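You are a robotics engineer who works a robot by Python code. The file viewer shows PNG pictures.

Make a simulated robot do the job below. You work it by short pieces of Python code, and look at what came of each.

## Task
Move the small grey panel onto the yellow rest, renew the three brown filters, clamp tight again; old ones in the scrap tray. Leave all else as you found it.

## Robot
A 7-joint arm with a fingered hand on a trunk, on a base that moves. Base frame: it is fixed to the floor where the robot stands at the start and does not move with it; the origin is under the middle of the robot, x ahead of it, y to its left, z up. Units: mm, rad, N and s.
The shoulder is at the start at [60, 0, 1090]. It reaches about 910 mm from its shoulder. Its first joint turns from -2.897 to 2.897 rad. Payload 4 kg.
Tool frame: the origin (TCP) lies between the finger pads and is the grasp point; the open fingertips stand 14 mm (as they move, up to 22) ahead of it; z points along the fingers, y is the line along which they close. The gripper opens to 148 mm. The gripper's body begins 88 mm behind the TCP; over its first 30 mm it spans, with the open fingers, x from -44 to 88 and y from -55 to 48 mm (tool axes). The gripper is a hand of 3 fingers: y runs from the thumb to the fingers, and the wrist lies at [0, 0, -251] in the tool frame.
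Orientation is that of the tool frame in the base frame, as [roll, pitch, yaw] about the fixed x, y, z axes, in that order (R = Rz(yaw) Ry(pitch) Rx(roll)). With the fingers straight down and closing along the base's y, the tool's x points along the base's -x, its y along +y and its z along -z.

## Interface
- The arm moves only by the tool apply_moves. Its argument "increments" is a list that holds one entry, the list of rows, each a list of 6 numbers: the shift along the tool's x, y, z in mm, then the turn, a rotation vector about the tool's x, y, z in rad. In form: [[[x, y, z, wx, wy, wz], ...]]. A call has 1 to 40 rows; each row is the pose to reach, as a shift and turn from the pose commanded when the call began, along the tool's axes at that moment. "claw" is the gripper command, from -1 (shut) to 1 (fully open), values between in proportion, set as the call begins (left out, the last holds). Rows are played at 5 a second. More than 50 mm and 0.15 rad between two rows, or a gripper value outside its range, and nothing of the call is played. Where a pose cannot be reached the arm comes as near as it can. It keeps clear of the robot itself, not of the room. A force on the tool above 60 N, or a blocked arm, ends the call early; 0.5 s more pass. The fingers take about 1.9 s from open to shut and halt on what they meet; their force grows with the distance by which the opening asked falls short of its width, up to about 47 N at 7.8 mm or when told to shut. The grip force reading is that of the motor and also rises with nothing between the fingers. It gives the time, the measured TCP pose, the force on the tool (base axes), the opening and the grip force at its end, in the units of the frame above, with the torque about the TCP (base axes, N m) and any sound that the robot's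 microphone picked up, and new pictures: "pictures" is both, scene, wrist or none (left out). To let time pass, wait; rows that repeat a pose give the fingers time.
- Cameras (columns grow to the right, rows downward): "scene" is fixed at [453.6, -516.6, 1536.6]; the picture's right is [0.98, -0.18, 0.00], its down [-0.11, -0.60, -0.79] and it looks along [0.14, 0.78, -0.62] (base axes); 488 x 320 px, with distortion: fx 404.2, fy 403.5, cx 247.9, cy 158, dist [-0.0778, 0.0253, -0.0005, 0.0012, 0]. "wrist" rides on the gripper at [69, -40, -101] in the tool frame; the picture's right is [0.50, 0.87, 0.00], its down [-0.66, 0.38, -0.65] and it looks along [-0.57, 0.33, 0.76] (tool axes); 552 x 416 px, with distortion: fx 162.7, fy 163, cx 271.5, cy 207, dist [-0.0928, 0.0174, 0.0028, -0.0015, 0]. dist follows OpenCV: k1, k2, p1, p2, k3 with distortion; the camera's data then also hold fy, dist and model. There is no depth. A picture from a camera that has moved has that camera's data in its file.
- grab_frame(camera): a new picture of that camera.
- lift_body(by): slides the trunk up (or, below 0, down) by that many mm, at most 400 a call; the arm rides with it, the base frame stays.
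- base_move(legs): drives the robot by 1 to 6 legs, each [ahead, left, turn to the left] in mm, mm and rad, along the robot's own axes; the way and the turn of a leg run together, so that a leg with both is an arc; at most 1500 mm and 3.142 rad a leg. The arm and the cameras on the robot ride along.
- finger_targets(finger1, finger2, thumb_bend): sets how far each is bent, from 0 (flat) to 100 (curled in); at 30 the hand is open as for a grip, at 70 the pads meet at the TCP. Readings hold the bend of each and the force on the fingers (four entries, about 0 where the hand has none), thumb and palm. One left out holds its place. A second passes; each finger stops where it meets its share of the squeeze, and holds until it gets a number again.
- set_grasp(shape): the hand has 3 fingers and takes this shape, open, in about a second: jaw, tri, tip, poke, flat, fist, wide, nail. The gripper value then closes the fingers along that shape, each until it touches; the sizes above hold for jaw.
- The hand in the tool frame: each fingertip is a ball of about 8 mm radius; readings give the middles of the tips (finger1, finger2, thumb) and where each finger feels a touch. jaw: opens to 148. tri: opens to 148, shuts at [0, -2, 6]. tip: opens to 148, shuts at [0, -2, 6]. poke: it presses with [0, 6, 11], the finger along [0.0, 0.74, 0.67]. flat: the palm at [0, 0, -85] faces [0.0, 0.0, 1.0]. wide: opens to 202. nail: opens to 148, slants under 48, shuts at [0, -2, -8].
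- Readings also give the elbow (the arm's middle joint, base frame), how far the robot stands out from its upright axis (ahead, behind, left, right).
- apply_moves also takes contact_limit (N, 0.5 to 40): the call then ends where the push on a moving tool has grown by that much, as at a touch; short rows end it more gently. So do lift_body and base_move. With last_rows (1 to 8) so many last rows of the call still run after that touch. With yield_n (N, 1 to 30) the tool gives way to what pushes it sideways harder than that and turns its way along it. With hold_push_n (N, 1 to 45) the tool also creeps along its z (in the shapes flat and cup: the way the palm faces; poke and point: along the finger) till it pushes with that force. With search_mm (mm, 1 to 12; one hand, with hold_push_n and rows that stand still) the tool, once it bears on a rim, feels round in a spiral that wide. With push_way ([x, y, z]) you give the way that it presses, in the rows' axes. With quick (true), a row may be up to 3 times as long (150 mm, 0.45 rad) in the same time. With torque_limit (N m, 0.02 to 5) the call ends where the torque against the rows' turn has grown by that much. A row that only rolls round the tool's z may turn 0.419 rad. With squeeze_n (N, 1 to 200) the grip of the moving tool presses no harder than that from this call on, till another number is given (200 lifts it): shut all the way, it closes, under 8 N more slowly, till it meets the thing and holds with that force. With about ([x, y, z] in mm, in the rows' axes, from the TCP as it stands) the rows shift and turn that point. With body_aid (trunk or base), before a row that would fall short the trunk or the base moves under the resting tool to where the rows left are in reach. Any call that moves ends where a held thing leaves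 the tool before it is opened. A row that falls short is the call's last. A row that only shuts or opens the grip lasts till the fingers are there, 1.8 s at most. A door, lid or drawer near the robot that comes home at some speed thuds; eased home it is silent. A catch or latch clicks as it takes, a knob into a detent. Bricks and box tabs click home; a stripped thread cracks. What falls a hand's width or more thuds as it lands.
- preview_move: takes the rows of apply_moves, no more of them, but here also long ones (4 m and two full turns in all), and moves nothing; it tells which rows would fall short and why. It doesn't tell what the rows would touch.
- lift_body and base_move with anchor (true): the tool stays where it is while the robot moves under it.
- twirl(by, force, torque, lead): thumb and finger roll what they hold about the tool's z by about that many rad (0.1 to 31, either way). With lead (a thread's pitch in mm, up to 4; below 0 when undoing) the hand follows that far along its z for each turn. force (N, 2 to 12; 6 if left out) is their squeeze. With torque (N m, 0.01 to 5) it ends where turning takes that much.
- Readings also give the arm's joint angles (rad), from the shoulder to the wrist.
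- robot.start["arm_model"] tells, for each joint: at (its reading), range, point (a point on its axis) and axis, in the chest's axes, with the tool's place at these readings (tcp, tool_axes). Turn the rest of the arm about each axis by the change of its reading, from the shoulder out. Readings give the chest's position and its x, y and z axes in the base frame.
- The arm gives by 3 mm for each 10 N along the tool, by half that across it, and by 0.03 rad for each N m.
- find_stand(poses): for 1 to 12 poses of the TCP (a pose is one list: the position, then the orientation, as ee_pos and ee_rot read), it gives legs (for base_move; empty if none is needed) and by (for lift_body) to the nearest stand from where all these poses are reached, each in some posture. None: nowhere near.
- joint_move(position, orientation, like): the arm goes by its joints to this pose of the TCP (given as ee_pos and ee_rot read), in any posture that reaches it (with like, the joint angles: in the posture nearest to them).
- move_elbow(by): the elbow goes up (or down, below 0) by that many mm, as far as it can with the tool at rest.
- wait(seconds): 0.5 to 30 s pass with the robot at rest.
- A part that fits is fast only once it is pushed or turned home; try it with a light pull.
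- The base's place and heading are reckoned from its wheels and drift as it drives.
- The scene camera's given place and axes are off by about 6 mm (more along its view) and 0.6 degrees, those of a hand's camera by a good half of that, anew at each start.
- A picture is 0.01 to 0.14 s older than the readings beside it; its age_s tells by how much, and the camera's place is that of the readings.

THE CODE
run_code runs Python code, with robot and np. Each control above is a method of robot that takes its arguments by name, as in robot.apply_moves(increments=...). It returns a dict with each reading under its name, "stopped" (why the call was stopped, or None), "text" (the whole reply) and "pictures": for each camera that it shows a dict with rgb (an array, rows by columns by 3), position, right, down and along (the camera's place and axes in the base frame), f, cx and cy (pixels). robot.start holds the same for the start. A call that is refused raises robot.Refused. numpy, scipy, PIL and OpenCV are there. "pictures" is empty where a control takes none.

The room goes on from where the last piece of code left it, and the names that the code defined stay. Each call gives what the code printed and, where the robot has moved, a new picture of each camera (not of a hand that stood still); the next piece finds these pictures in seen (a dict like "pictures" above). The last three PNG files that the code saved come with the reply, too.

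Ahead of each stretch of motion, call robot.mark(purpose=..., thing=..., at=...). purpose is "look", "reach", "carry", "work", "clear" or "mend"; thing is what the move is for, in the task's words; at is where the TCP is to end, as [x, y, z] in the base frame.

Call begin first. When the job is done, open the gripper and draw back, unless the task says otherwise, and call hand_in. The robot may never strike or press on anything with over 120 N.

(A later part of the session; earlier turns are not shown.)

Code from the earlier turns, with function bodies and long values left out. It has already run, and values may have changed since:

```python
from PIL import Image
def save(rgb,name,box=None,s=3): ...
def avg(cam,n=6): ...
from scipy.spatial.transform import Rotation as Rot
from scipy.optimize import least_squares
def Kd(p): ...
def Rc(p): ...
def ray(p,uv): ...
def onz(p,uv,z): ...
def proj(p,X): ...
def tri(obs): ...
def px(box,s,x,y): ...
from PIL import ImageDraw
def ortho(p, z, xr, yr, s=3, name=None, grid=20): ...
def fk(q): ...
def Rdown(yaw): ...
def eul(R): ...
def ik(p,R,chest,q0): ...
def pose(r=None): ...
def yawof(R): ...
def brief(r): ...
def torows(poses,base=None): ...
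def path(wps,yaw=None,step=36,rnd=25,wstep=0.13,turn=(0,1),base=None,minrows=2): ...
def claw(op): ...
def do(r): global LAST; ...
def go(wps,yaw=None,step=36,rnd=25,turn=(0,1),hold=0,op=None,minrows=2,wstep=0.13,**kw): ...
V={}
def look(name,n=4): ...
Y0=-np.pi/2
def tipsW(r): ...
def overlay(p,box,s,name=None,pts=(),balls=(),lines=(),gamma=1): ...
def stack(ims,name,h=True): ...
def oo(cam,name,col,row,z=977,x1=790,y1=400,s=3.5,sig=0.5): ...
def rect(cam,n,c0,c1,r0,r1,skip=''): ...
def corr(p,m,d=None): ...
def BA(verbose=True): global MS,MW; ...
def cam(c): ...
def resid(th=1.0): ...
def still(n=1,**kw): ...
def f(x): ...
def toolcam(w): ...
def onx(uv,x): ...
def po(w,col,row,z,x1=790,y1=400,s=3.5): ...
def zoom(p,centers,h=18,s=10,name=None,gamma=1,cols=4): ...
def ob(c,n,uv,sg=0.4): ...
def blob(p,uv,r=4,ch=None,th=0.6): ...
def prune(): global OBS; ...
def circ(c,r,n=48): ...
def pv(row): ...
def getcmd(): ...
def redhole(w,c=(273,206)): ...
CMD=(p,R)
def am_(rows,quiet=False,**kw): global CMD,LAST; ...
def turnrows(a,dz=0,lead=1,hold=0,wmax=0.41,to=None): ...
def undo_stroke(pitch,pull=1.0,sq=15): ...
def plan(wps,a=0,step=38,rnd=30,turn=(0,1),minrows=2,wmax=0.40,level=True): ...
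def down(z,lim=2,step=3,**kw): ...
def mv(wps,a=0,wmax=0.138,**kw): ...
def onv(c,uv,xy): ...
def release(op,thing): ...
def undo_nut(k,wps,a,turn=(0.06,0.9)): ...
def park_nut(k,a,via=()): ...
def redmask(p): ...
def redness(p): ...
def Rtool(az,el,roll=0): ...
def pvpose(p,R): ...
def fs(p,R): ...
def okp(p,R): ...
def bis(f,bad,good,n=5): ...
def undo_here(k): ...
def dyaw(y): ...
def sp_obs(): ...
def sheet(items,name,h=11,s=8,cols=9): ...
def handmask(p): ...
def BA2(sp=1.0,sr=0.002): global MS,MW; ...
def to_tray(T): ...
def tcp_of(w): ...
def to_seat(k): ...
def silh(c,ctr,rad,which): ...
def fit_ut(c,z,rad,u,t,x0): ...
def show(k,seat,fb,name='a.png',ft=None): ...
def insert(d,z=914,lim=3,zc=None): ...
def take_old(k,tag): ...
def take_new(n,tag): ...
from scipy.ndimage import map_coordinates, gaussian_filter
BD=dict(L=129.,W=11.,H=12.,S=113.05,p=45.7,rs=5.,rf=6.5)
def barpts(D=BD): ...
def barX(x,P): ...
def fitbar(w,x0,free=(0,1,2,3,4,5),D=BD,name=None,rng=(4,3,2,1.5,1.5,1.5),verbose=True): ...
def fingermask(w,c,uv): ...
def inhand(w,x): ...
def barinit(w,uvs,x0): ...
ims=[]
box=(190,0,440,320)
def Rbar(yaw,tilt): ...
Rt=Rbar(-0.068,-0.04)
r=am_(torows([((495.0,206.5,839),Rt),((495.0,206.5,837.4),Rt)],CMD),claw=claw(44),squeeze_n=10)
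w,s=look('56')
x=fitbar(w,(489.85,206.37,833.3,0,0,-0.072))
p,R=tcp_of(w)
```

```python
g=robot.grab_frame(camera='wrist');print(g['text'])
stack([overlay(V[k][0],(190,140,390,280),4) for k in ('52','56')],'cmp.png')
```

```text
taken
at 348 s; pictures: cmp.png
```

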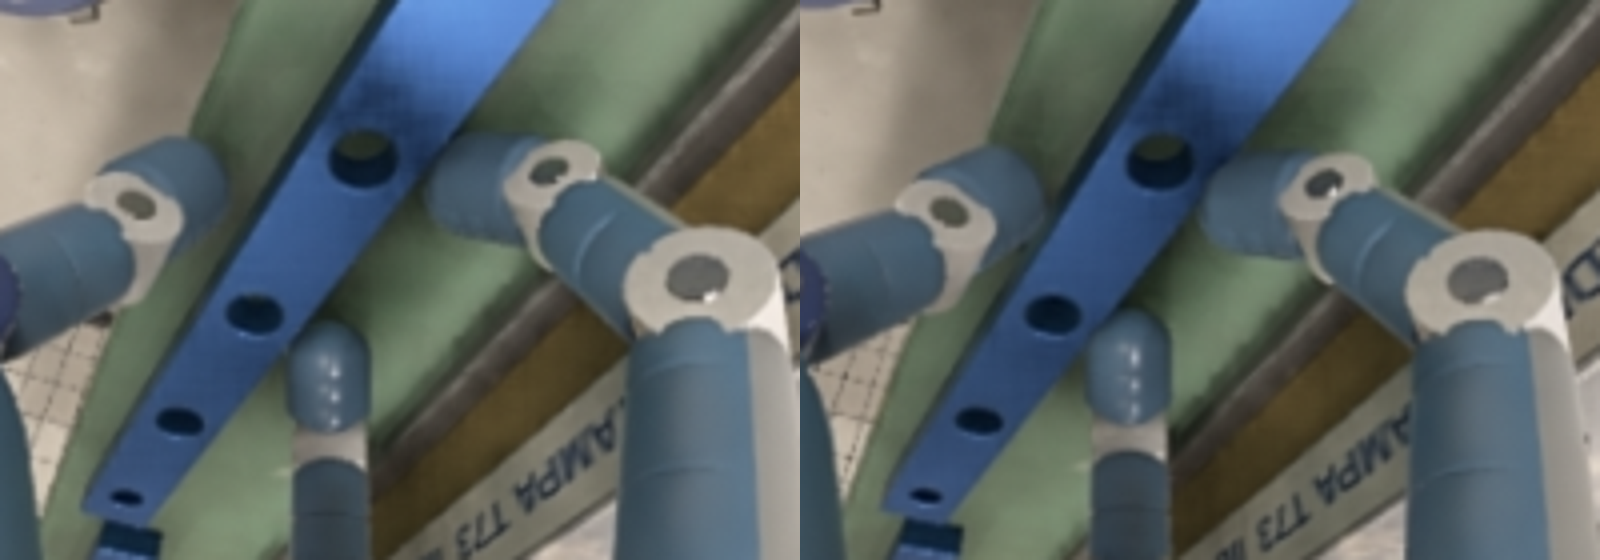

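```python
r=do(robot.finger_targets(finger1=57,finger2=57,thumb_bend=59))
w,s=look('57');p,R=tcp_of(w);print(p,r['bend']);print('tips world',(np.array(r['fingertips'])@R.T+p).round(1))
x=fitbar(w,(489.85,206.37,833.3,0,0,-0.072));print([a.round(3) for a in inhand(w,x)])
```

```text
t 348.9 stop: None pos [494.5, 206.6, 837.0] rot [3.106, 0.003, 1.506] yaw -1.636 F [-0.1, -0.1, -0.9] T [-0.01, -0.02, 0.0] open 39.0 grip 0.1
   tips [[29.7, 16.8, 5.9], [-29.1, 17.0, 5.8], [-0.2, -28.7, 5.9]] ff [0.0, 0.0, 0.1, 0.0, 0.1, 0.1] q [0.225, 0.389, 0.415, 2.538, -0.67, 0.267, 0.874]
   > mean force: [-0.08, 0.04, -0.09]
[495.42501811 207.08219668 838.37366574] [56.0, 56.0, 59.0]
tips world [[514.3 235.6 832.9]
 [510.7 176.9 833.3]
 [467.  208.7 831.5]]
bar [489.68 206.88 833.58] pitch(about x) -0.006 roll(about y) 0.002 yaw -0.0725 n 317 rms 0.34 {np.str_('h'): 0.1, np.str_('tr'): 0.2, np.str_('tl'): -0.19, np.str_('e-'): 0.05, np.str_('e+'): -0.1, np.str_('bl'): -0.3}
[array([-0.552, -5.887,  4.591]), array([-0.002,  0.036, -0.008])]
at 349 s; pictures: scene, wrist
```

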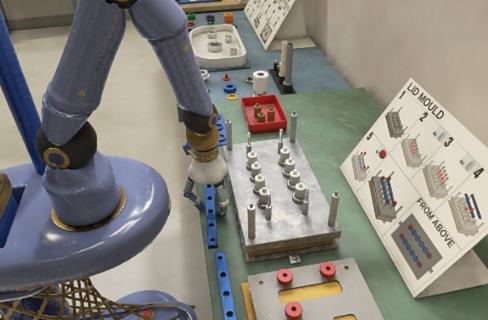

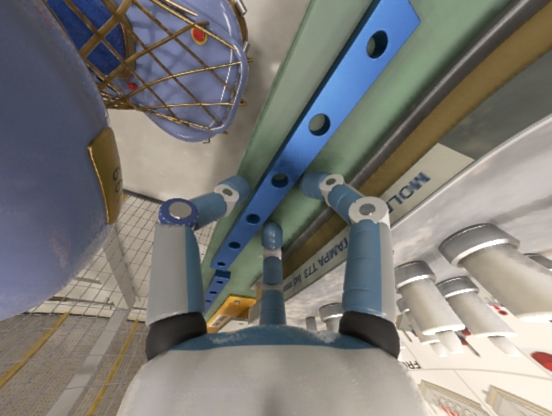

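```python
r=am_(torows([((494.6,206.5,836.1),Rt)],CMD),True)
r=do(robot.finger_targets(finger1=67.5,finger2=67.5,thumb_bend=63.5))
if min(r['finger forces'][0],r['finger forces'][1])<2.3: r=do(robot.wait(seconds=0.5))
w,s=look('58');p,R=tcp_of(w);print(p,r['bend']);print('tips world',(np.array(r['fingertips'])@R.T+p).round(1))
x=fitbar(w,x);print([a.round(3) for a in inhand(w,x)])
```

```text
t 349.4 None pos [494.2, 206.9, 835.5] cmd [494.6 206.5 836.1] yaw -1.63 F [0.0, -1.1, 0.1] Tz -0.01 op 39.0 g 0.7 q7 0.876 []
t 350.7 stop: None pos [494.9, 206.0, 836.6] rot [3.105, 0.003, 1.506] yaw -1.636 F [-0.7, -0.3, 8.1] T [-0.11, -0.06, -0.01] open 27.8 grip 6.9
   tips [[25.3, 14.5, 8.7], [-23.3, 13.9, 8.9], [-0.4, -20.5, 6.6]] ff [3.8, 7.9, 0.1, 0.0, 2.7, 0.0] q [0.223, 0.387, 0.412, 2.541, -0.674, 0.264, 0.876]
   > mean force: [-1.31, 0.23, 4.82]
   > touch: [[26.4, 8.8, 14.2], [-25.6, 9.4, 15.9], [0.6, -15.0, 6.2]]
[495.62077866 205.42707389 838.53033129] [58.0, 59.0, 63.0]
tips world [[512.  229.7 830.2]
 [508.3 181.2 830.3]
 [475.4 206.3 831.2]]
bar [492.21 206.26 834.38] pitch(about x) -0.003 roll(about y) 0.050 yaw -0.0659 n 284 rms 0.31 {np.str_('h'): 0.17, np.str_('tr'): 0.25, np.str_('tl'): -0.11, np.str_('e-'): -0.06, np.str_('e+'): 0.01, np.str_('bl'): -0.34}
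[array([ 0.639, -3.613,  4.013]), array([ 0.001,  0.087, -0.002])]
at 351 s; pictures: scene, wrist
```

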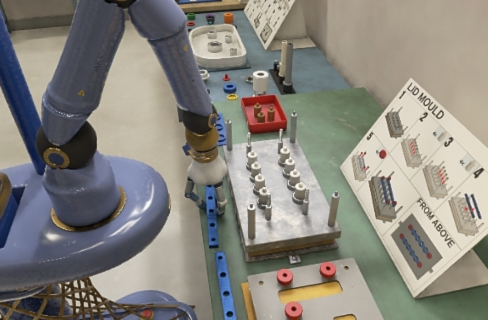

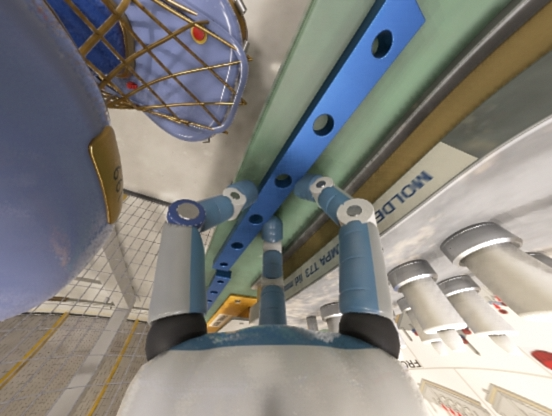

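```python
r=do(robot.finger_targets(thumb_bend=65))
r=am_(torows([((494.6,206.5,837.6),Rt),((494.6,206.5,839.0),Rt)],CMD))
w,s=look('59');p,R=tcp_of(w);print(p,r['bend']);print('tips world',(np.array(r['fingertips'])@R.T+p).round(1))
x=fitbar(w,x);print([a.round(3) for a in inhand(w,x)])
```

```text
t 352.1 stop: None pos [495.2, 206.0, 836.7] rot [3.102, -0.001, 1.507] yaw -1.635 F [0.0, -0.9, 4.8] T [-0.12, -0.09, 0.0] open 27.8 grip 5.2
   tips [[22.6, 14.1, 8.5], [-22.9, 13.6, 9.9], [0.1, -20.9, 7.8]] ff [2.0, 5.5, 0.0, 0.1, 2.2, 0.2] q [0.225, 0.384, 0.41, 2.545, -0.674, 0.257, 0.876]
   > mean force: [-1.37, -0.91, 5.73]
   > touch: [[24.6, 8.6, 13.8], [-24.4, 9.0, 15.4], [-0.7, -13.6, 7.5]]
t 353.0 stop: None pos [494.5, 207.3, 838.5] rot [3.104, -0.002, 1.507] yaw -1.635 F [0.4, 0.5, -1.1] T [0.0, 0.03, 0.03] open 27.2 grip 2.6
   tips [[23.3, 16.8, 9.4], [-23.2, 16.2, 9.1], [-0.2, -18.9, 7.9]] ff [1.2, 1.6, 0.0, 0.0, 2.9, 0.0] q [0.239, 0.38, 0.424, 2.545, -0.663, 0.262, 0.862]
   > touch: [[23.0, 10.0, 8.1], [-23.5, 8.9, 8.7], [0.0, -11.9, 7.6]]
   > joints allow a turn about the tool's z of: [4.014, -4.538]
   cmd [494.6 206.5 839. ] [ 3.1016 -0.      1.5028]
[494.08737702 206.12858999 840.16822876] [58.0, 58.0, 66.0]
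tips world [[512.7 228.3 831.5]
 [509.2 182.  831.7]
 [475.5 207.1 831.5]]
bar [493.   206.84 833.98] pitch(about x) -0.007 roll(about y) -0.000 yaw -0.0780 n 292 rms 0.34 {np.str_('h'): 0.1, np.str_('tr'): 0.31, np.str_('tl'): -0.19, np.str_('e-'): -0.11, np.str_('e+'): -0.09, np.str_('bl'): -0.3}
[array([ 0.638, -1.369,  6.137]), array([-0.008,  0.039, -0.016])]
at 353 s; pictures: scene, wrist
```

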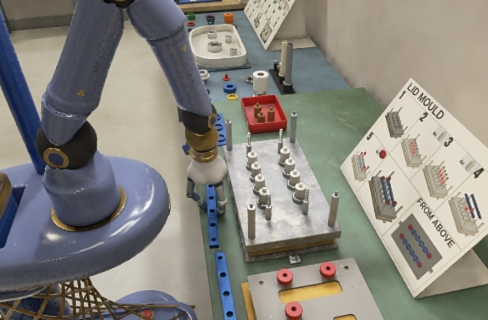

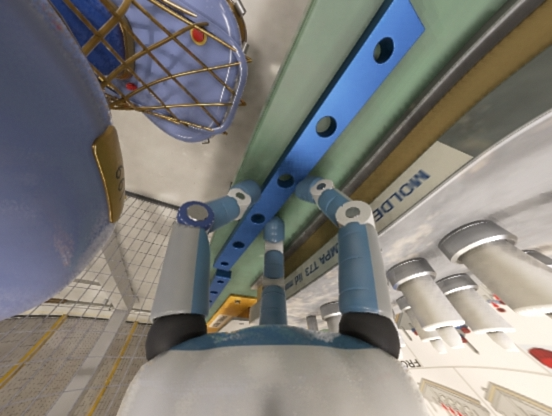

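```python
r=do(robot.finger_targets(finger1=68,finger2=68))
if min(r['finger forces'][0],r['finger forces'][1])<2.3: r=do(robot.wait(seconds=0.5))
w,s=look('60');p,R=tcp_of(w);print(p,r['bend']);print('tips world',(np.array(r['fingertips'])@R.T+p).round(1))
x=fitbar(w,x);print([a.round(3) for a in inhand(w,x)])
```

```text
t 353.9 stop: None pos [494.6, 207.2, 838.9] rot [3.101, -0.002, 1.505] yaw -1.637 F [0.9, 0.5, 0.7] T [0.0, -0.02, 0.03] open 25.2 grip 5.4
   tips [[22.3, 13.9, 8.7], [-22.1, 13.7, 10.2], [-0.2, -20.2, 7.4]] ff [2.7, 3.0, 0.1, 0.0, 5.4, 0.0] q [0.241, 0.38, 0.426, 2.545, -0.663, 0.262, 0.862]
   > mean force: [0.04, 0.12, -1.03]
   > touch: [[22.2, 6.9, 8.8], [-21.6, 8.1, 9.2], [0.7, -13.8, 7.0]]
[494.23199118 206.03730792 840.47973589] [59.0, 59.0, 65.0]
tips world [[509.8 227.4 832.4]
 [506.9 183.1 830.8]
 [474.4 207.1 832.3]]
bar [490.66 207.07 834.13] pitch(about x) -0.019 roll(about y) -0.325 yaw -0.0766 n 229 rms 0.75 {np.str_('h'): 0.22, np.str_('tr'): -0.31, np.str_('tl'): -0.01, np.str_('e-'): -0.1, np.str_('e+'): -0.13, np.str_('bl'): 0.22}
[array([ 0.794, -3.881,  6.205]), array([-0.011, -0.285, -0.014])]
at 354 s; pictures: scene, wrist
```

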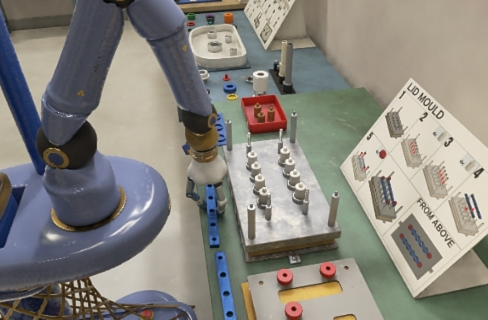

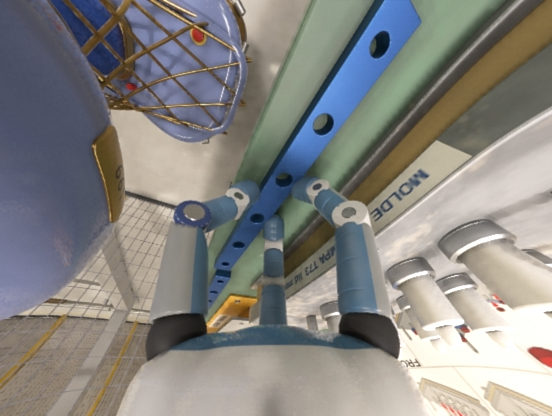

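```python
def fitbar2(w,x0,span=3):
    best=None
    for dx in (-span,-span/2,0,span/2,span):
        for dp in (-0.03,0,0.03):
            x=np.array(x0,float);x[0]+=dx;x[3]+=dp
            try:
                x=fitbar(w,x,free=(0,1,2,3,5),rng=(3,2),verbose=False);x=fitbar(w,x,rng=(2,1.5,1.5),verbose=False)
            except Exception as e: continue
            c=cam(w);P,T,K=barpts();uv=proj(c,barX(x,P));t=proj(c,barX(x,P+0.2*T))-uv;t/=np.linalg.norm(t,axis=1)[:,None];n=np.c_[-t[:,1],t[:,0]]
            f=lambda q:np.stack([map_coordinates(w['rgb'][...,k].astype(float),[q[:,1],q[:,0]],order=1,mode='nearest') for k in range(3)],-1)
            sc=np.sqrt(np.linalg.norm(f(uv+0.8*n)-f(uv-0.8*n),axis=1))[fingermask(w,c,uv)].mean()
            if best is None or sc>best[0]: best=(sc,x)
    return fitbar(w,best[1],rng=(1.5,))
def barguess(w,ih):
    p,R=tcp_of(w);return np.r_[p+R@ih[0],Rot.from_matrix(R@Rdown(Y0).T@Rot.from_rotvec(ih[1]).as_matrix()).as_rotvec()]
x=fitbar2(w,(490.7,207,834,-0.007,0,-0.075));IH=inhand(w,x);print([a.round(3) for a in IH])
robot.mark(purpose='carry',thing='clamp bar',at=[612.,201.,975.])
r=am_(torows([((494.6,206.5,z),Rt) for z in (841,845,852,860,866)],CMD))
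w,s=look('61');p,R=tcp_of(w);print(p,r['bend'])
x=fitbar2(w,barguess(w,IH));IH=inhand(w,x);print([a.round(3) for a in IH])
```

```text
bar [491.78 207.05 834.67] pitch(about x) -0.003 roll(about y) 0.049 yaw -0.0578 n 285 rms 0.31 {np.str_('h'): 0.18, np.str_('tr'): 0.29, np.str_('tl'): -0.1, np.str_('e-'): -0.11, np.str_('e+'): -0.02, np.str_('bl'): -0.31}
[array([ 0.851, -2.739,  5.703]), array([-0.006,  0.089,  0.005])]
t 355.3 stop: None pos [493.7, 205.0, 867.1] rot [3.102, -0.002, 1.508] yaw -1.634 F [-0.8, 0.0, -1.7] T [0.0, 0.01, 0.04] open 25.4 grip 5.8
   tips [[21.9, 14.4, 10.0], [-22.1, 13.7, 10.2], [-0.2, -20.2, 7.4]] ff [2.8, 2.8, 0.0, 0.0, 5.4, 0.1] q [0.396, 0.29, 0.593, 2.541, -0.496, 0.358, 0.705]
   > touch: [[21.5, 8.0, 8.7], [-22.5, 8.7, 9.5], [0.1, -13.4, 6.6]]
   > joints allow a turn about the tool's z of: [4.014, -4.363]
   cmd [494.6 206.5 866. ] [ 3.1016 -0.      1.5028]
[493.77196604 207.55957544 868.23233719] [59.0, 59.0, 65.0]
bar [491.44 208.62 861.88] pitch(about x) -0.000 roll(about y) 0.061 yaw -0.0625 n 283 rms 0.33 {np.str_('h'): 0.1, np.str_('tr'): 0.2, np.str_('tl'): -0.2, np.str_('e-'): -0.0, np.str_('e+'): -0.01, np.str_('bl'): -0.3}
[array([ 0.893, -2.646,  6.256]), array([-0.004,  0.1  ,  0.002])]
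at 355 s; pictures: scene, wrist
```

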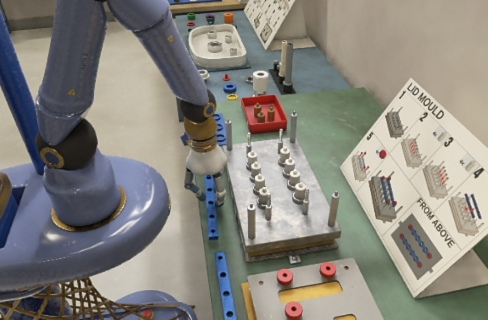

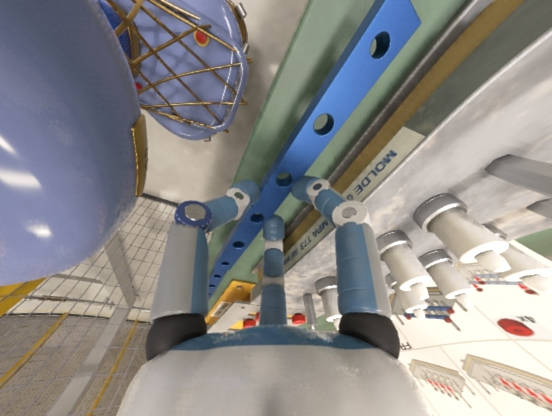

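```python
def mvR(wps,Rt,step=30,rnd=30,minrows=2,hold=0,quiet=False,check=True,turn=(0,1),op=None,**kw):
    rv=Rot.from_matrix(CMD[1].T@Rt).as_rotvec();a=np.linalg.norm(rv)
    rows=plan(wps,a+1e-9,step,rnd,turn,minrows,0.138,level=False)
    rows=[list(r_[:3])+list(rv*(-r_[5])/(a+1e-9)) for r_ in rows];rows+=[rows[-1]]*hold
    if check:
        t=robot.preview_move(increments=[[[float(x) for x in r_] for r_ in rows]])['text']
        if not t.startswith('every row'): print(t);raise RuntimeError('reach')
    if op is not None: kw['claw']=claw(op)
    return am_(rows,quiet,**kw)
def toolfor(c,yaw,ih,pb=0.007):
    R=Rot.from_euler('z',yaw).as_matrix()@Rot.from_rotvec(ih[1]+[pb,0,0]).inv().as_matrix()@Rdown(Y0)
    return np.array(c,float)-R@ih[0],R
pt,Rt=toolfor((608.0,201.4,974.5),-0.0044,IH);print(pt,eul(Rt))
robot.mark(purpose='carry',thing='clamp bar',at=[float(pt[0]),float(pt[1]),941.])
r=mvR([(497,204,993),(pt[0],pt[1],993),pt],Rt,step=26,rnd=45,hold=1)
w,s=look('62');p,R=tcp_of(w);print(p,r['bend'])
x=fitbar2(w,barguess(w,IH));IH=inhand(w,x);print([a.round(3) for a in IH])
Image.fromarray(w['rgb'].astype(np.uint8)).resize((1104,832),Image.BICUBIC).save('w.png')
overlay(s,(220,110,340,250),7,'s.png')
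```

```text
[610.00434739 200.51480531 980.99073516] [3.04189099 0.003253   1.56411944]
t 358.0 stop: None pos [608.7, 200.0, 979.6] rot [3.046, 0.007, 1.559] yaw -1.583 F [0.4, 1.6, -1.2] T [-0.03, 0.01, 0.0] open 25.4 grip 5.8
   tips [[21.9, 14.4, 10.0], [-22.1, 13.7, 10.2], [-0.2, -20.2, 7.4]] ff [2.8, 2.8, 0.0, 0.1, 5.5, 0.1] q [0.564, 0.237, 0.742, 2.11, -0.262, 0.778, 0.351]
   > touch: [[21.4, 7.9, 9.1], [-22.7, 8.3, 9.4], [0.1, -13.9, 7.2]]
   > joints allow a turn about the tool's z of: [2.793, -4.014]
   cmd [610.   200.51 980.99] [3.0419 0.0033 1.5641]
[609.5287774  200.24162672 979.19224005] [59.0, 59.0, 65.0]
bar [607.66 201.13 972.5 ] pitch(about x) -0.011 roll(about y) 0.013 yaw -0.0127 n 285 rms 0.39 {np.str_('h'): 0.2, np.str_('tr'): 0.3, np.str_('tl'): -0.1, np.str_('e-'): -0.05, np.str_('e+'): -0.0, np.str_('bl'): -0.4}
[array([ 0.902, -2.507,  6.475]), array([-0.006,  0.108,  0.001])]
at 358 s; pictures: scene, wrist, w.png, s.png
```

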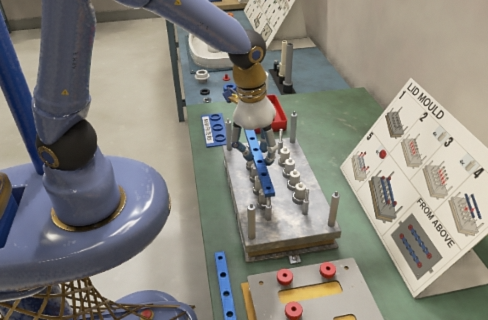

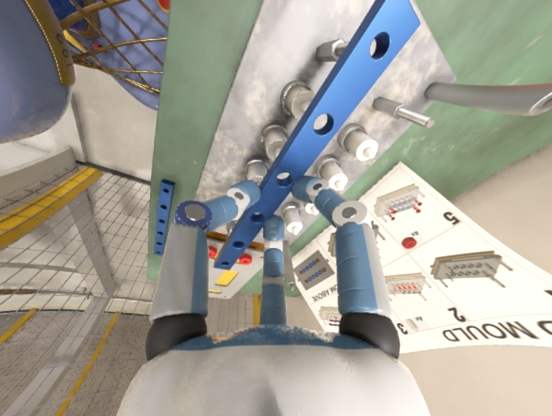

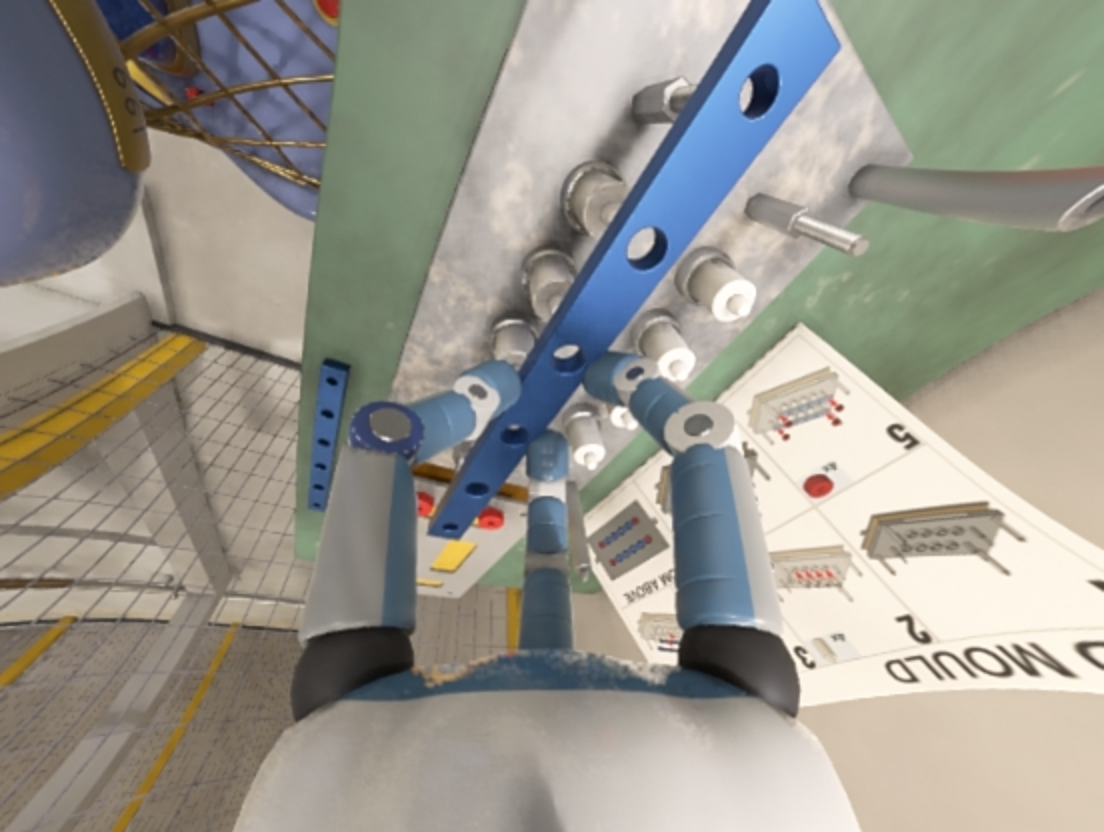

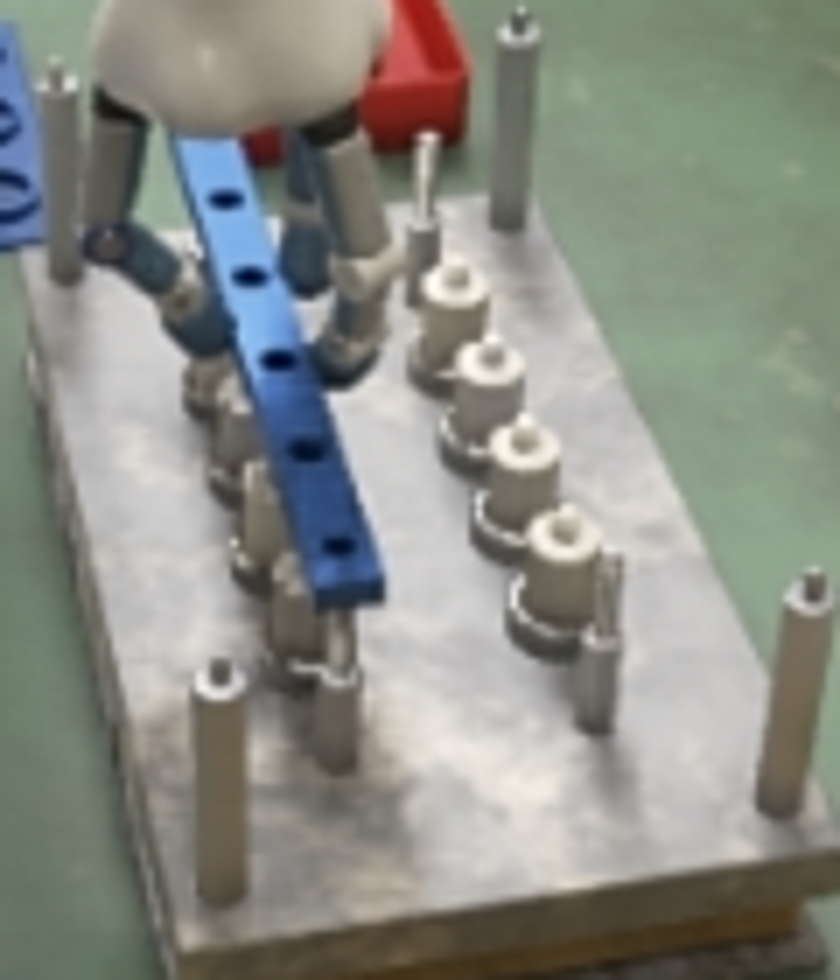

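```python
for k in ('22','23','26','28','29','33'):
    if k in V: print(k,tcp_of(V[k][0])[0].round(1),round(yawof(tcp_of(V[k][0])[1]),3))
for k,x0 in [('23',(691.2,201.4,934.5,0,0,-0.004)),('22',(691.2,201.4,934.5,0,0,-0.004)),('26',(608,201.4,934.5,0,0,-0.004))]:
    try: print(k);fitbar2(V[k][0],x0,1)
    except Exception as e: print(e)
ST={'A1':np.array([607.5,88.4]),'A2':np.array([608.5,314.5]),'B1':np.array([690.7,88.3]),'B2':np.array([691.6,314.5])}
def studlines(keys=ST):
    L=[]
    for k in keys:
        L+=[circ((*ST[k],957),4),circ((*ST[k],922),4)]
    return L
w=V['62'][0];c=cam(w)
a=overlay(c,(300,20,450,150),7,lines=studlines(('A2','B2')))
b=overlay(c,(200,200,320,290),7,lines=studlines(('A1','B1')))
stack([a,b],'ov.png')
```

```text
22 [696.8 202.2 965. ] -1.573
23 [697.6 200.5 934.1] -1.573
26 [497.7 -75.3 838.4] -1.574
28 [495.  205.2 839.1] -1.572
29 [607.5 179.3 919.9] -1.574
33 [532.4 583.4 900.8] -1.573
23
bar [692.9  201.6  934.54] pitch(about x) -0.005 roll(about y) 0.010 yaw -0.0048 n 273 rms 0.38 {np.str_('h'): 0.18, np.str_('tr'): 0.21, np.str_('tl'): -0.19, np.str_('e-'): -0.23, np.str_('e+'): 1.2, np.str_('bl'): -0.2}
22
bar [692.03 201.91 935.41] pitch(about x) 0.001 roll(about y) -0.037 yaw -0.0055 n 321 rms 0.49 {np.str_('h'): 0.1, np.str_('tr'): 0.06, np.str_('tl'): -0.25, np.str_('e-'): 0.1, np.str_('e+'): 0.04, np.str_('bl'): -0.18}
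26
'NoneType' object is not subscriptable
at 358 s; pictures: ov.png
```

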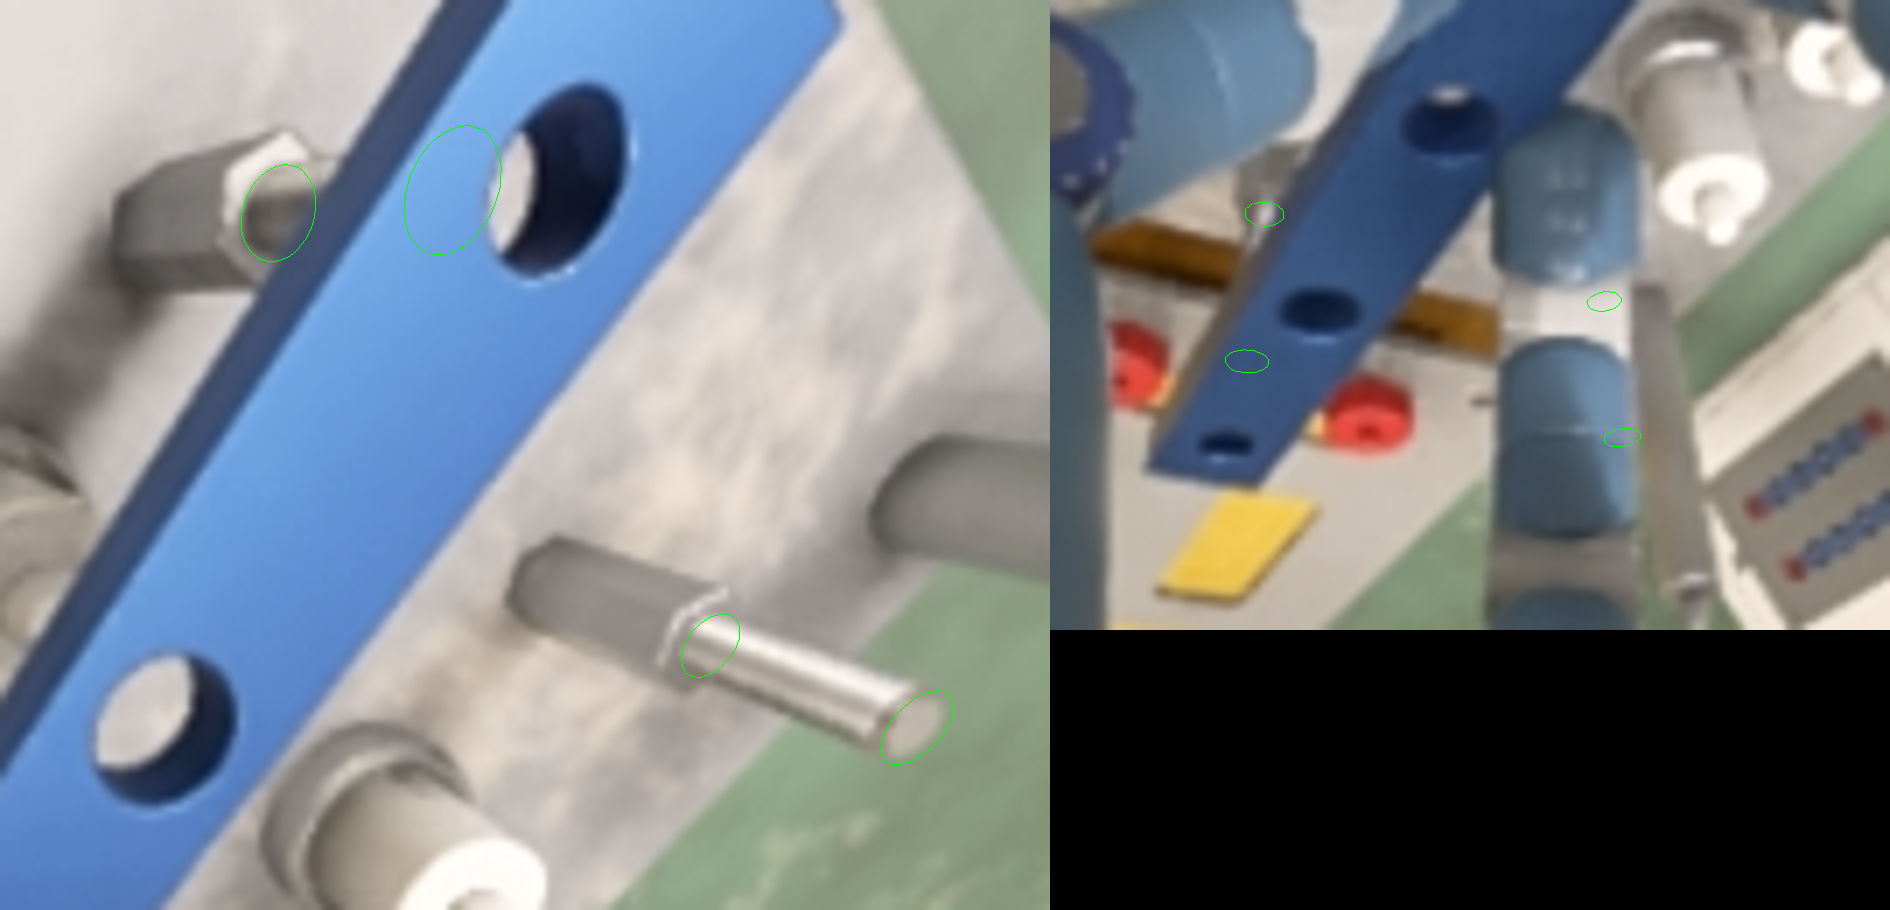

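```python
def nudge(d,dyaw_=0,droll=0,dpitch=0,n=1,quiet=True,**kw):
    rv=np.array([dpitch,droll,dyaw_],float)
    return am_(torows([(CMD[0]+np.array(d,float)*k/n,Rot.from_rotvec(rv*k/n).as_matrix()@CMD[1]) for k in range(1,n+1)],CMD),quiet,**kw)
def barlook(name,row,fast=False):
    global IH,x
    w,s=look(name);p,R=tcp_of(w);print('tcp pic',p.round(2),'cmd',CMD[0].round(2),Rot.from_matrix(R@CMD[1].T).as_rotvec().round(4))
    x=fitbar2(w,barguess(w,IH),1);IH=inhand(w,x);print([a.round(3) for a in IH])
    e=barX(x,np.array([[0,-BD['S'],-12],[0,BD['S'],-12]]));print('hole-stud',(e[0,:2]-ST[row+'1']).round(2),(e[1,:2]-ST[row+'2']).round(2),'bottom z',e[:,2].round(1))
    c=cam(w);stack([overlay(c,(300,20,450,150),6,lines=studlines(('A2','B2'))),overlay(c,(200,200,320,290),6,lines=studlines(('A1','B1')))],'ov.png')
r=nudge((0.1,0.3,-2.5),0.005,-0.008)
barlook('63','A')
```

```text
t 358.4 None pos [609.2, 199.7, 978.0] cmd [610.1 200.8 978.5] yaw -1.57 F [-0.1, 0.8, -2.2] Tz 0.02 op 25.4 g 6.0 q7 0.333 []
tcp pic [609.31 201.43 977.57] cmd [610.1  200.81 978.49] [ 0.004   0.0012 -0.0012]
bar [607.54 202.38 970.86] pitch(about x) -0.006 roll(about y) 0.001 yaw -0.0024 n 282 rms 0.37 {np.str_('h'): 0.2, np.str_('tr'): 0.3, np.str_('tl'): -0.0, np.str_('e-'): -0.05, np.str_('e+'): 0.0, np.str_('bl'): -0.4}
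[array([ 0.934, -2.478,  6.487]), array([-0.007,  0.107,  0.001])]
hole-stud [-0.24  0.86] [-0.7   0.85] bottom z [959.5 958.2]
at 358 s; pictures: scene, wrist, ov.png
```

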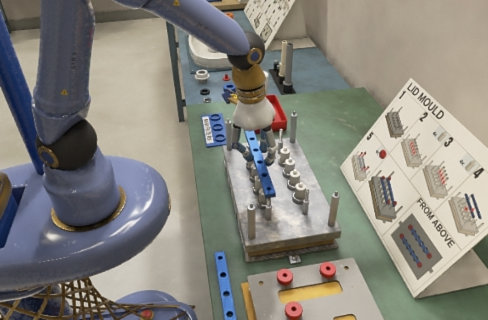

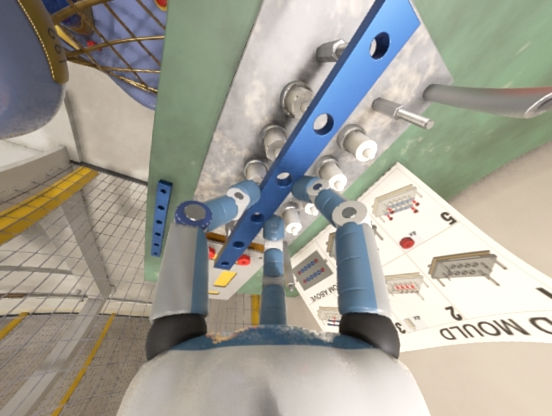

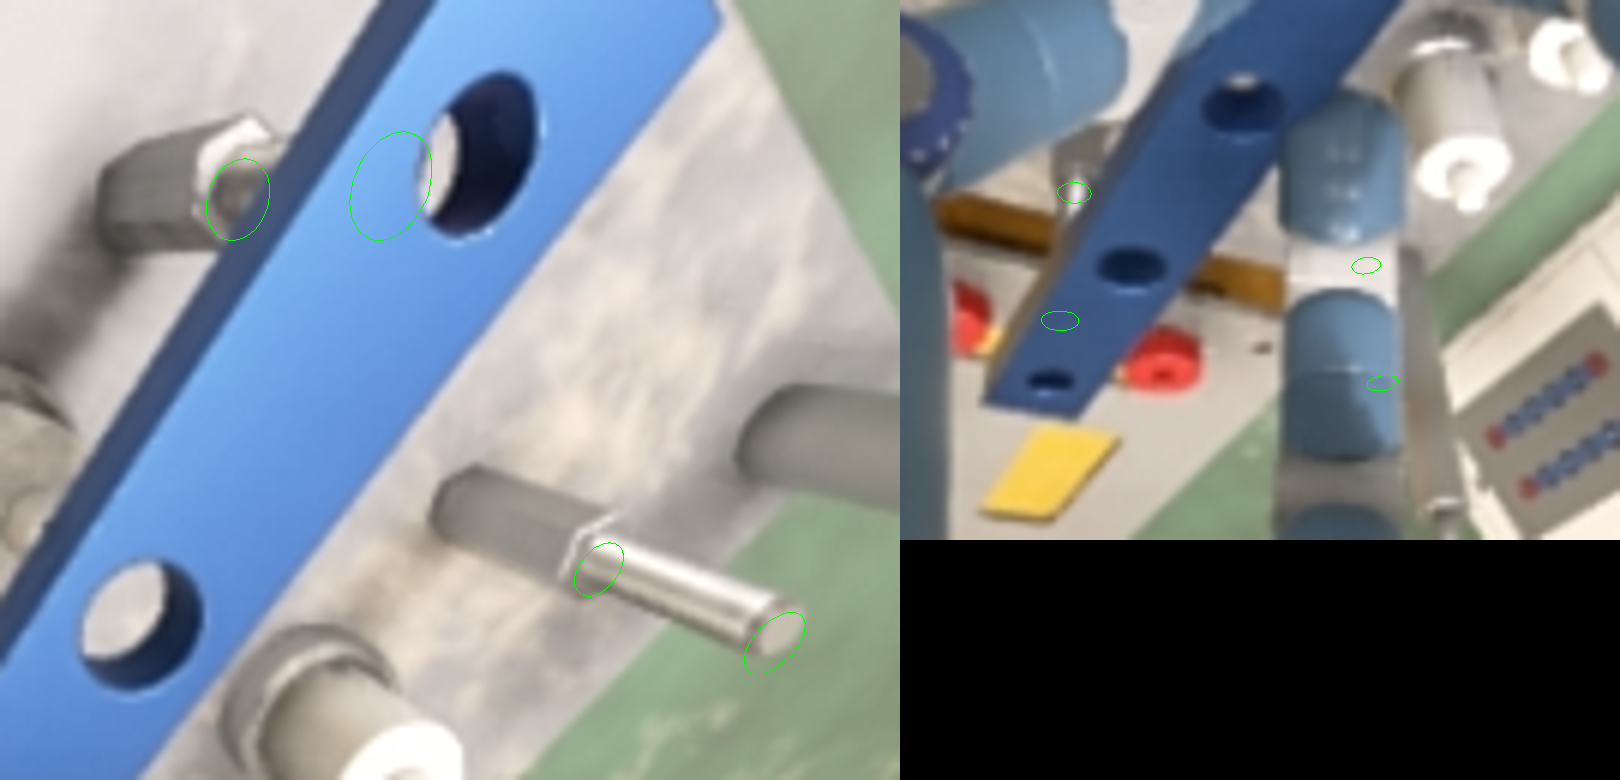

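```python
w=V['63'][0];c=cam(w);b1=(300,20,450,150);b2=(200,200,320,290)
print('B2 top',(onz(c,px(b1,6,778,628),957)[:2]-ST['B2']).round(2))
print('B2 base',(onz(c,px(b1,6,598,560),922)[:2]-ST['B2']).round(2))
print('A2 base',(onz(c,px(b1,6,240,188),922)[:2]-ST['A2']).round(2))
print('A1 base',(onz(c,px(b2,6,176,192),922)[:2]-ST['A1']).round(2))
a=overlay(c,(305,30,360,75),16,lines=studlines(('A2',)))
b=overlay(c,(218,215,243,260),16,lines=studlines(('A1',)))
stack([a,b],'ov.png')
s=V['63'][1];cs=cam(s)
P=np.array([[-11,-129,0],[11,-129,0],[11,-129,-12],[-11,-129,-12],[-11,-129,0]])
overlay(cs,(250,175,300,225),18,'s.png',lines=studlines(('A1','B1'))+[barX(x,P),barX(x,circ((0,-113,0),5))])
```

```text
B2 top [-1.74  1.3 ]
B2 base [-1.57  0.78]
A2 base [-0.66  1.03]
A1 base [0.19 0.54]
at 358 s; pictures: ov.png, s.png
```

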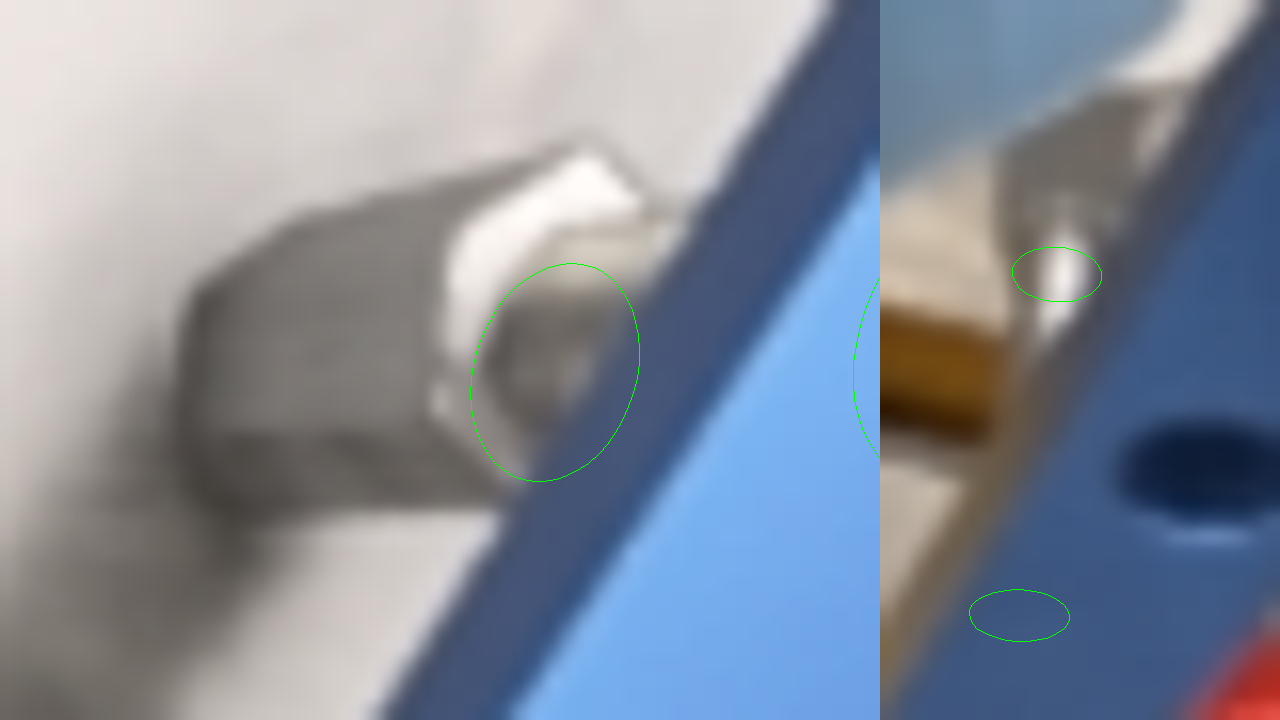

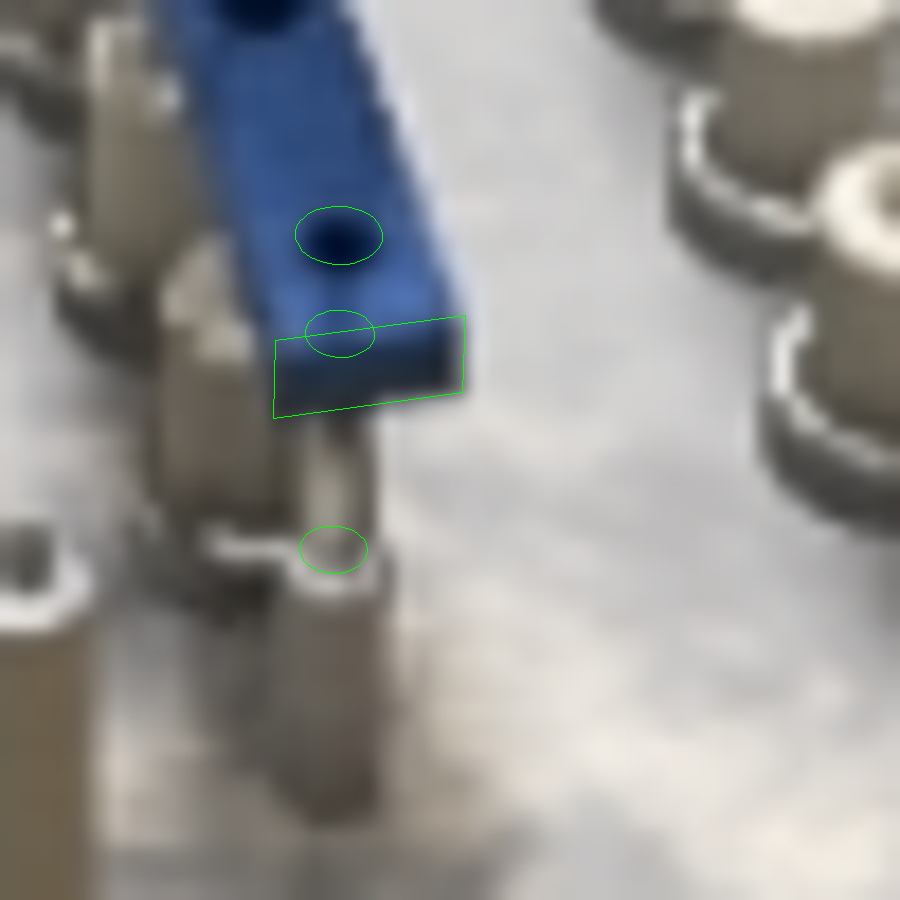

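```python
r=nudge((0.25,0.3,-7),0.001,n=4,contact_limit=2)
barlook('64','A')
```

```text
t 359.7 None pos [612.0, 201.1, 971.4] cmd [610.4 201.1 971.5] yaw -1.57 F [0.5, -0.2, -0.7] Tz 0.02 op 25.4 g 5.6 q7 0.353 []
tcp pic [610.06 201.32 972.02] cmd [610.35 201.11 971.49] [ 0.0029  0.0018 -0.0021]
bar [608.25 202.24 965.32] pitch(about x) -0.007 roll(about y) 0.000 yaw -0.0021 n 282 rms 0.37 {np.str_('h'): 0.2, np.str_('tr'): 0.31, np.str_('tl'): -0.11, np.str_('e-'): -0.07, np.str_('e+'): 0.05, np.str_('bl'): -0.37}
[array([ 0.912, -2.503,  6.47 ]), array([-0.006,  0.106,  0.001])]
hole-stud [0.51 0.71] [-0.01  0.7 ] bottom z [954.1 952.6]
at 360 s; pictures: scene, wrist, ov.png
```

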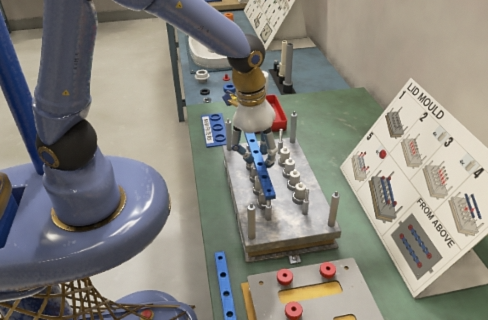

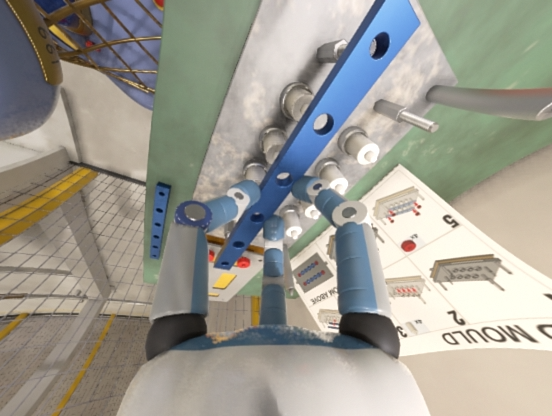

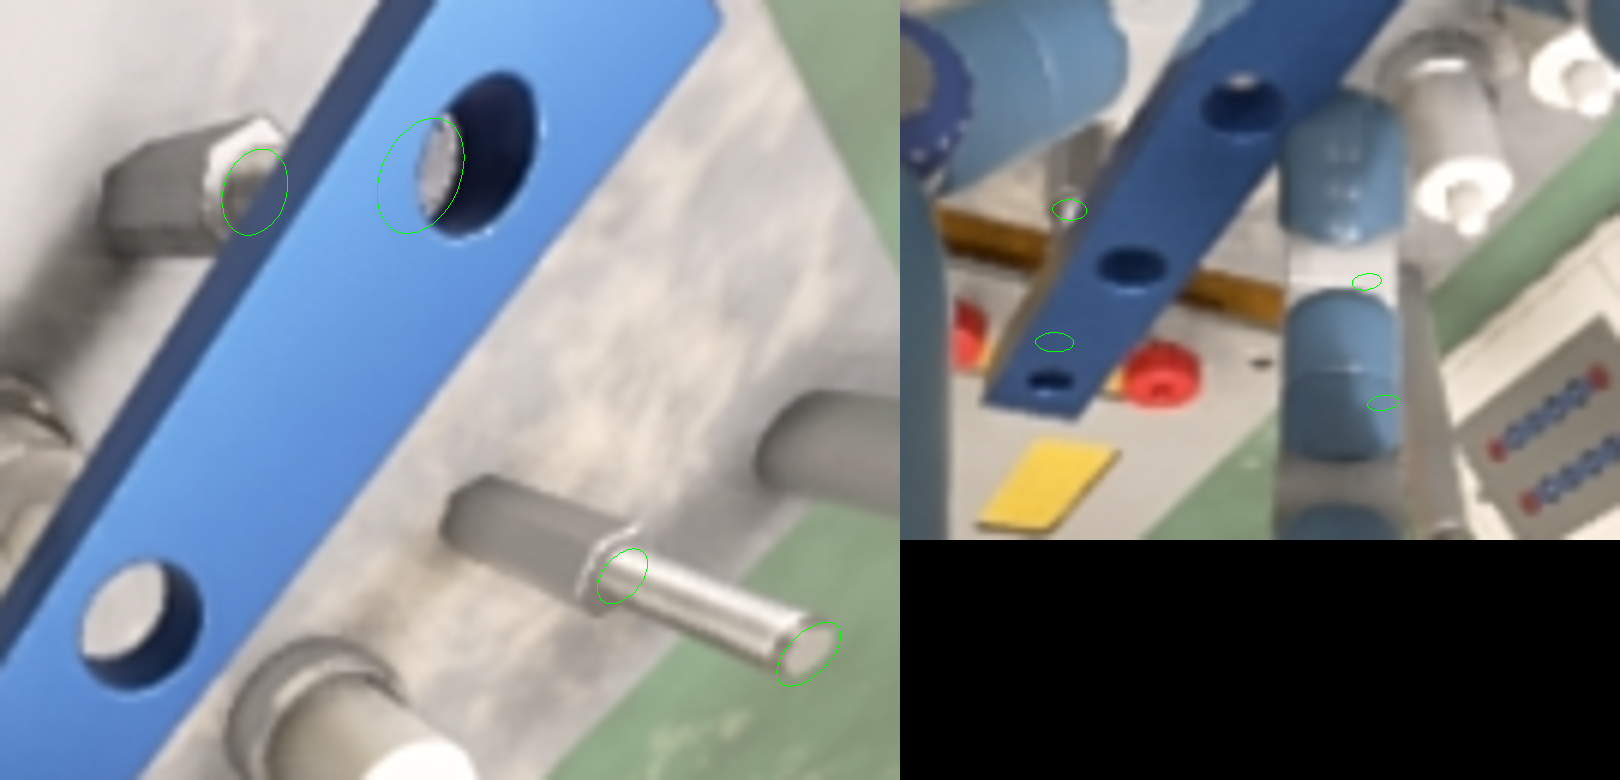

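```python
r=nudge((0,0,-31.5),n=9,contact_limit=2.5,quiet=False)
barlook('65','A')
```

```text
t 362.4 stop: stopped in row 9: the force on the tool changed by as much as was asked; the commanded pose now lies on the row's line, as far along as the tool got pos [609.3, 201.3, 941.0] rot [3.035, -0.001, 1.568] yaw -1.574 F [-0.1, -0.2, -0.1] T [0.01, 0.0, 0.01] open 25.2 grip 5.4
   tips [[21.9, 14.4, 10.0], [-22.1, 13.7, 10.2], [-0.2, -20.2, 7.4]] ff [2.9, 3.1, 0.0, 0.0, 5.9, 0.0] q [0.539, 0.323, 0.724, 2.161, -0.375, 0.663, 0.442]
   > touch: [[22.6, 7.5, 9.5], [-21.9, 8.0, 9.3], [0.0, -13.8, 6.5]]
   > joints allow a turn about the tool's z of: [3.84, -4.189]
   > stopped in row 9: the force on the tool changed by as much as was asked; the commanded pose now lies on the row's line, as far along as the tool got
   cmd [610.4  201.21 940.56] [3.0353 0.0043 1.5702]
tcp pic [610.47 200.84 940.64] cmd [610.4  201.21 940.56] [ 0.0033 -0.0013 -0.0028]
bar [608.67 201.61 934.16] pitch(about x) -0.002 roll(about y) 0.010 yaw -0.0016 n 278 rms 0.40 {np.str_('h'): 0.15, np.str_('tr'): 0.2, np.str_('tl'): -0.1, np.str_('e-'): -0.2, np.str_('e+'): 0.1, np.str_('bl'): -0.31}
[array([ 0.775, -2.487,  6.243]), array([-0.001,  0.117,  0.002])]
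hole-stud [0.87 0.14] [0.23 0.14] bottom z [922.4 921.9]
at 362 s; pictures: scene, wrist, ov.png
```

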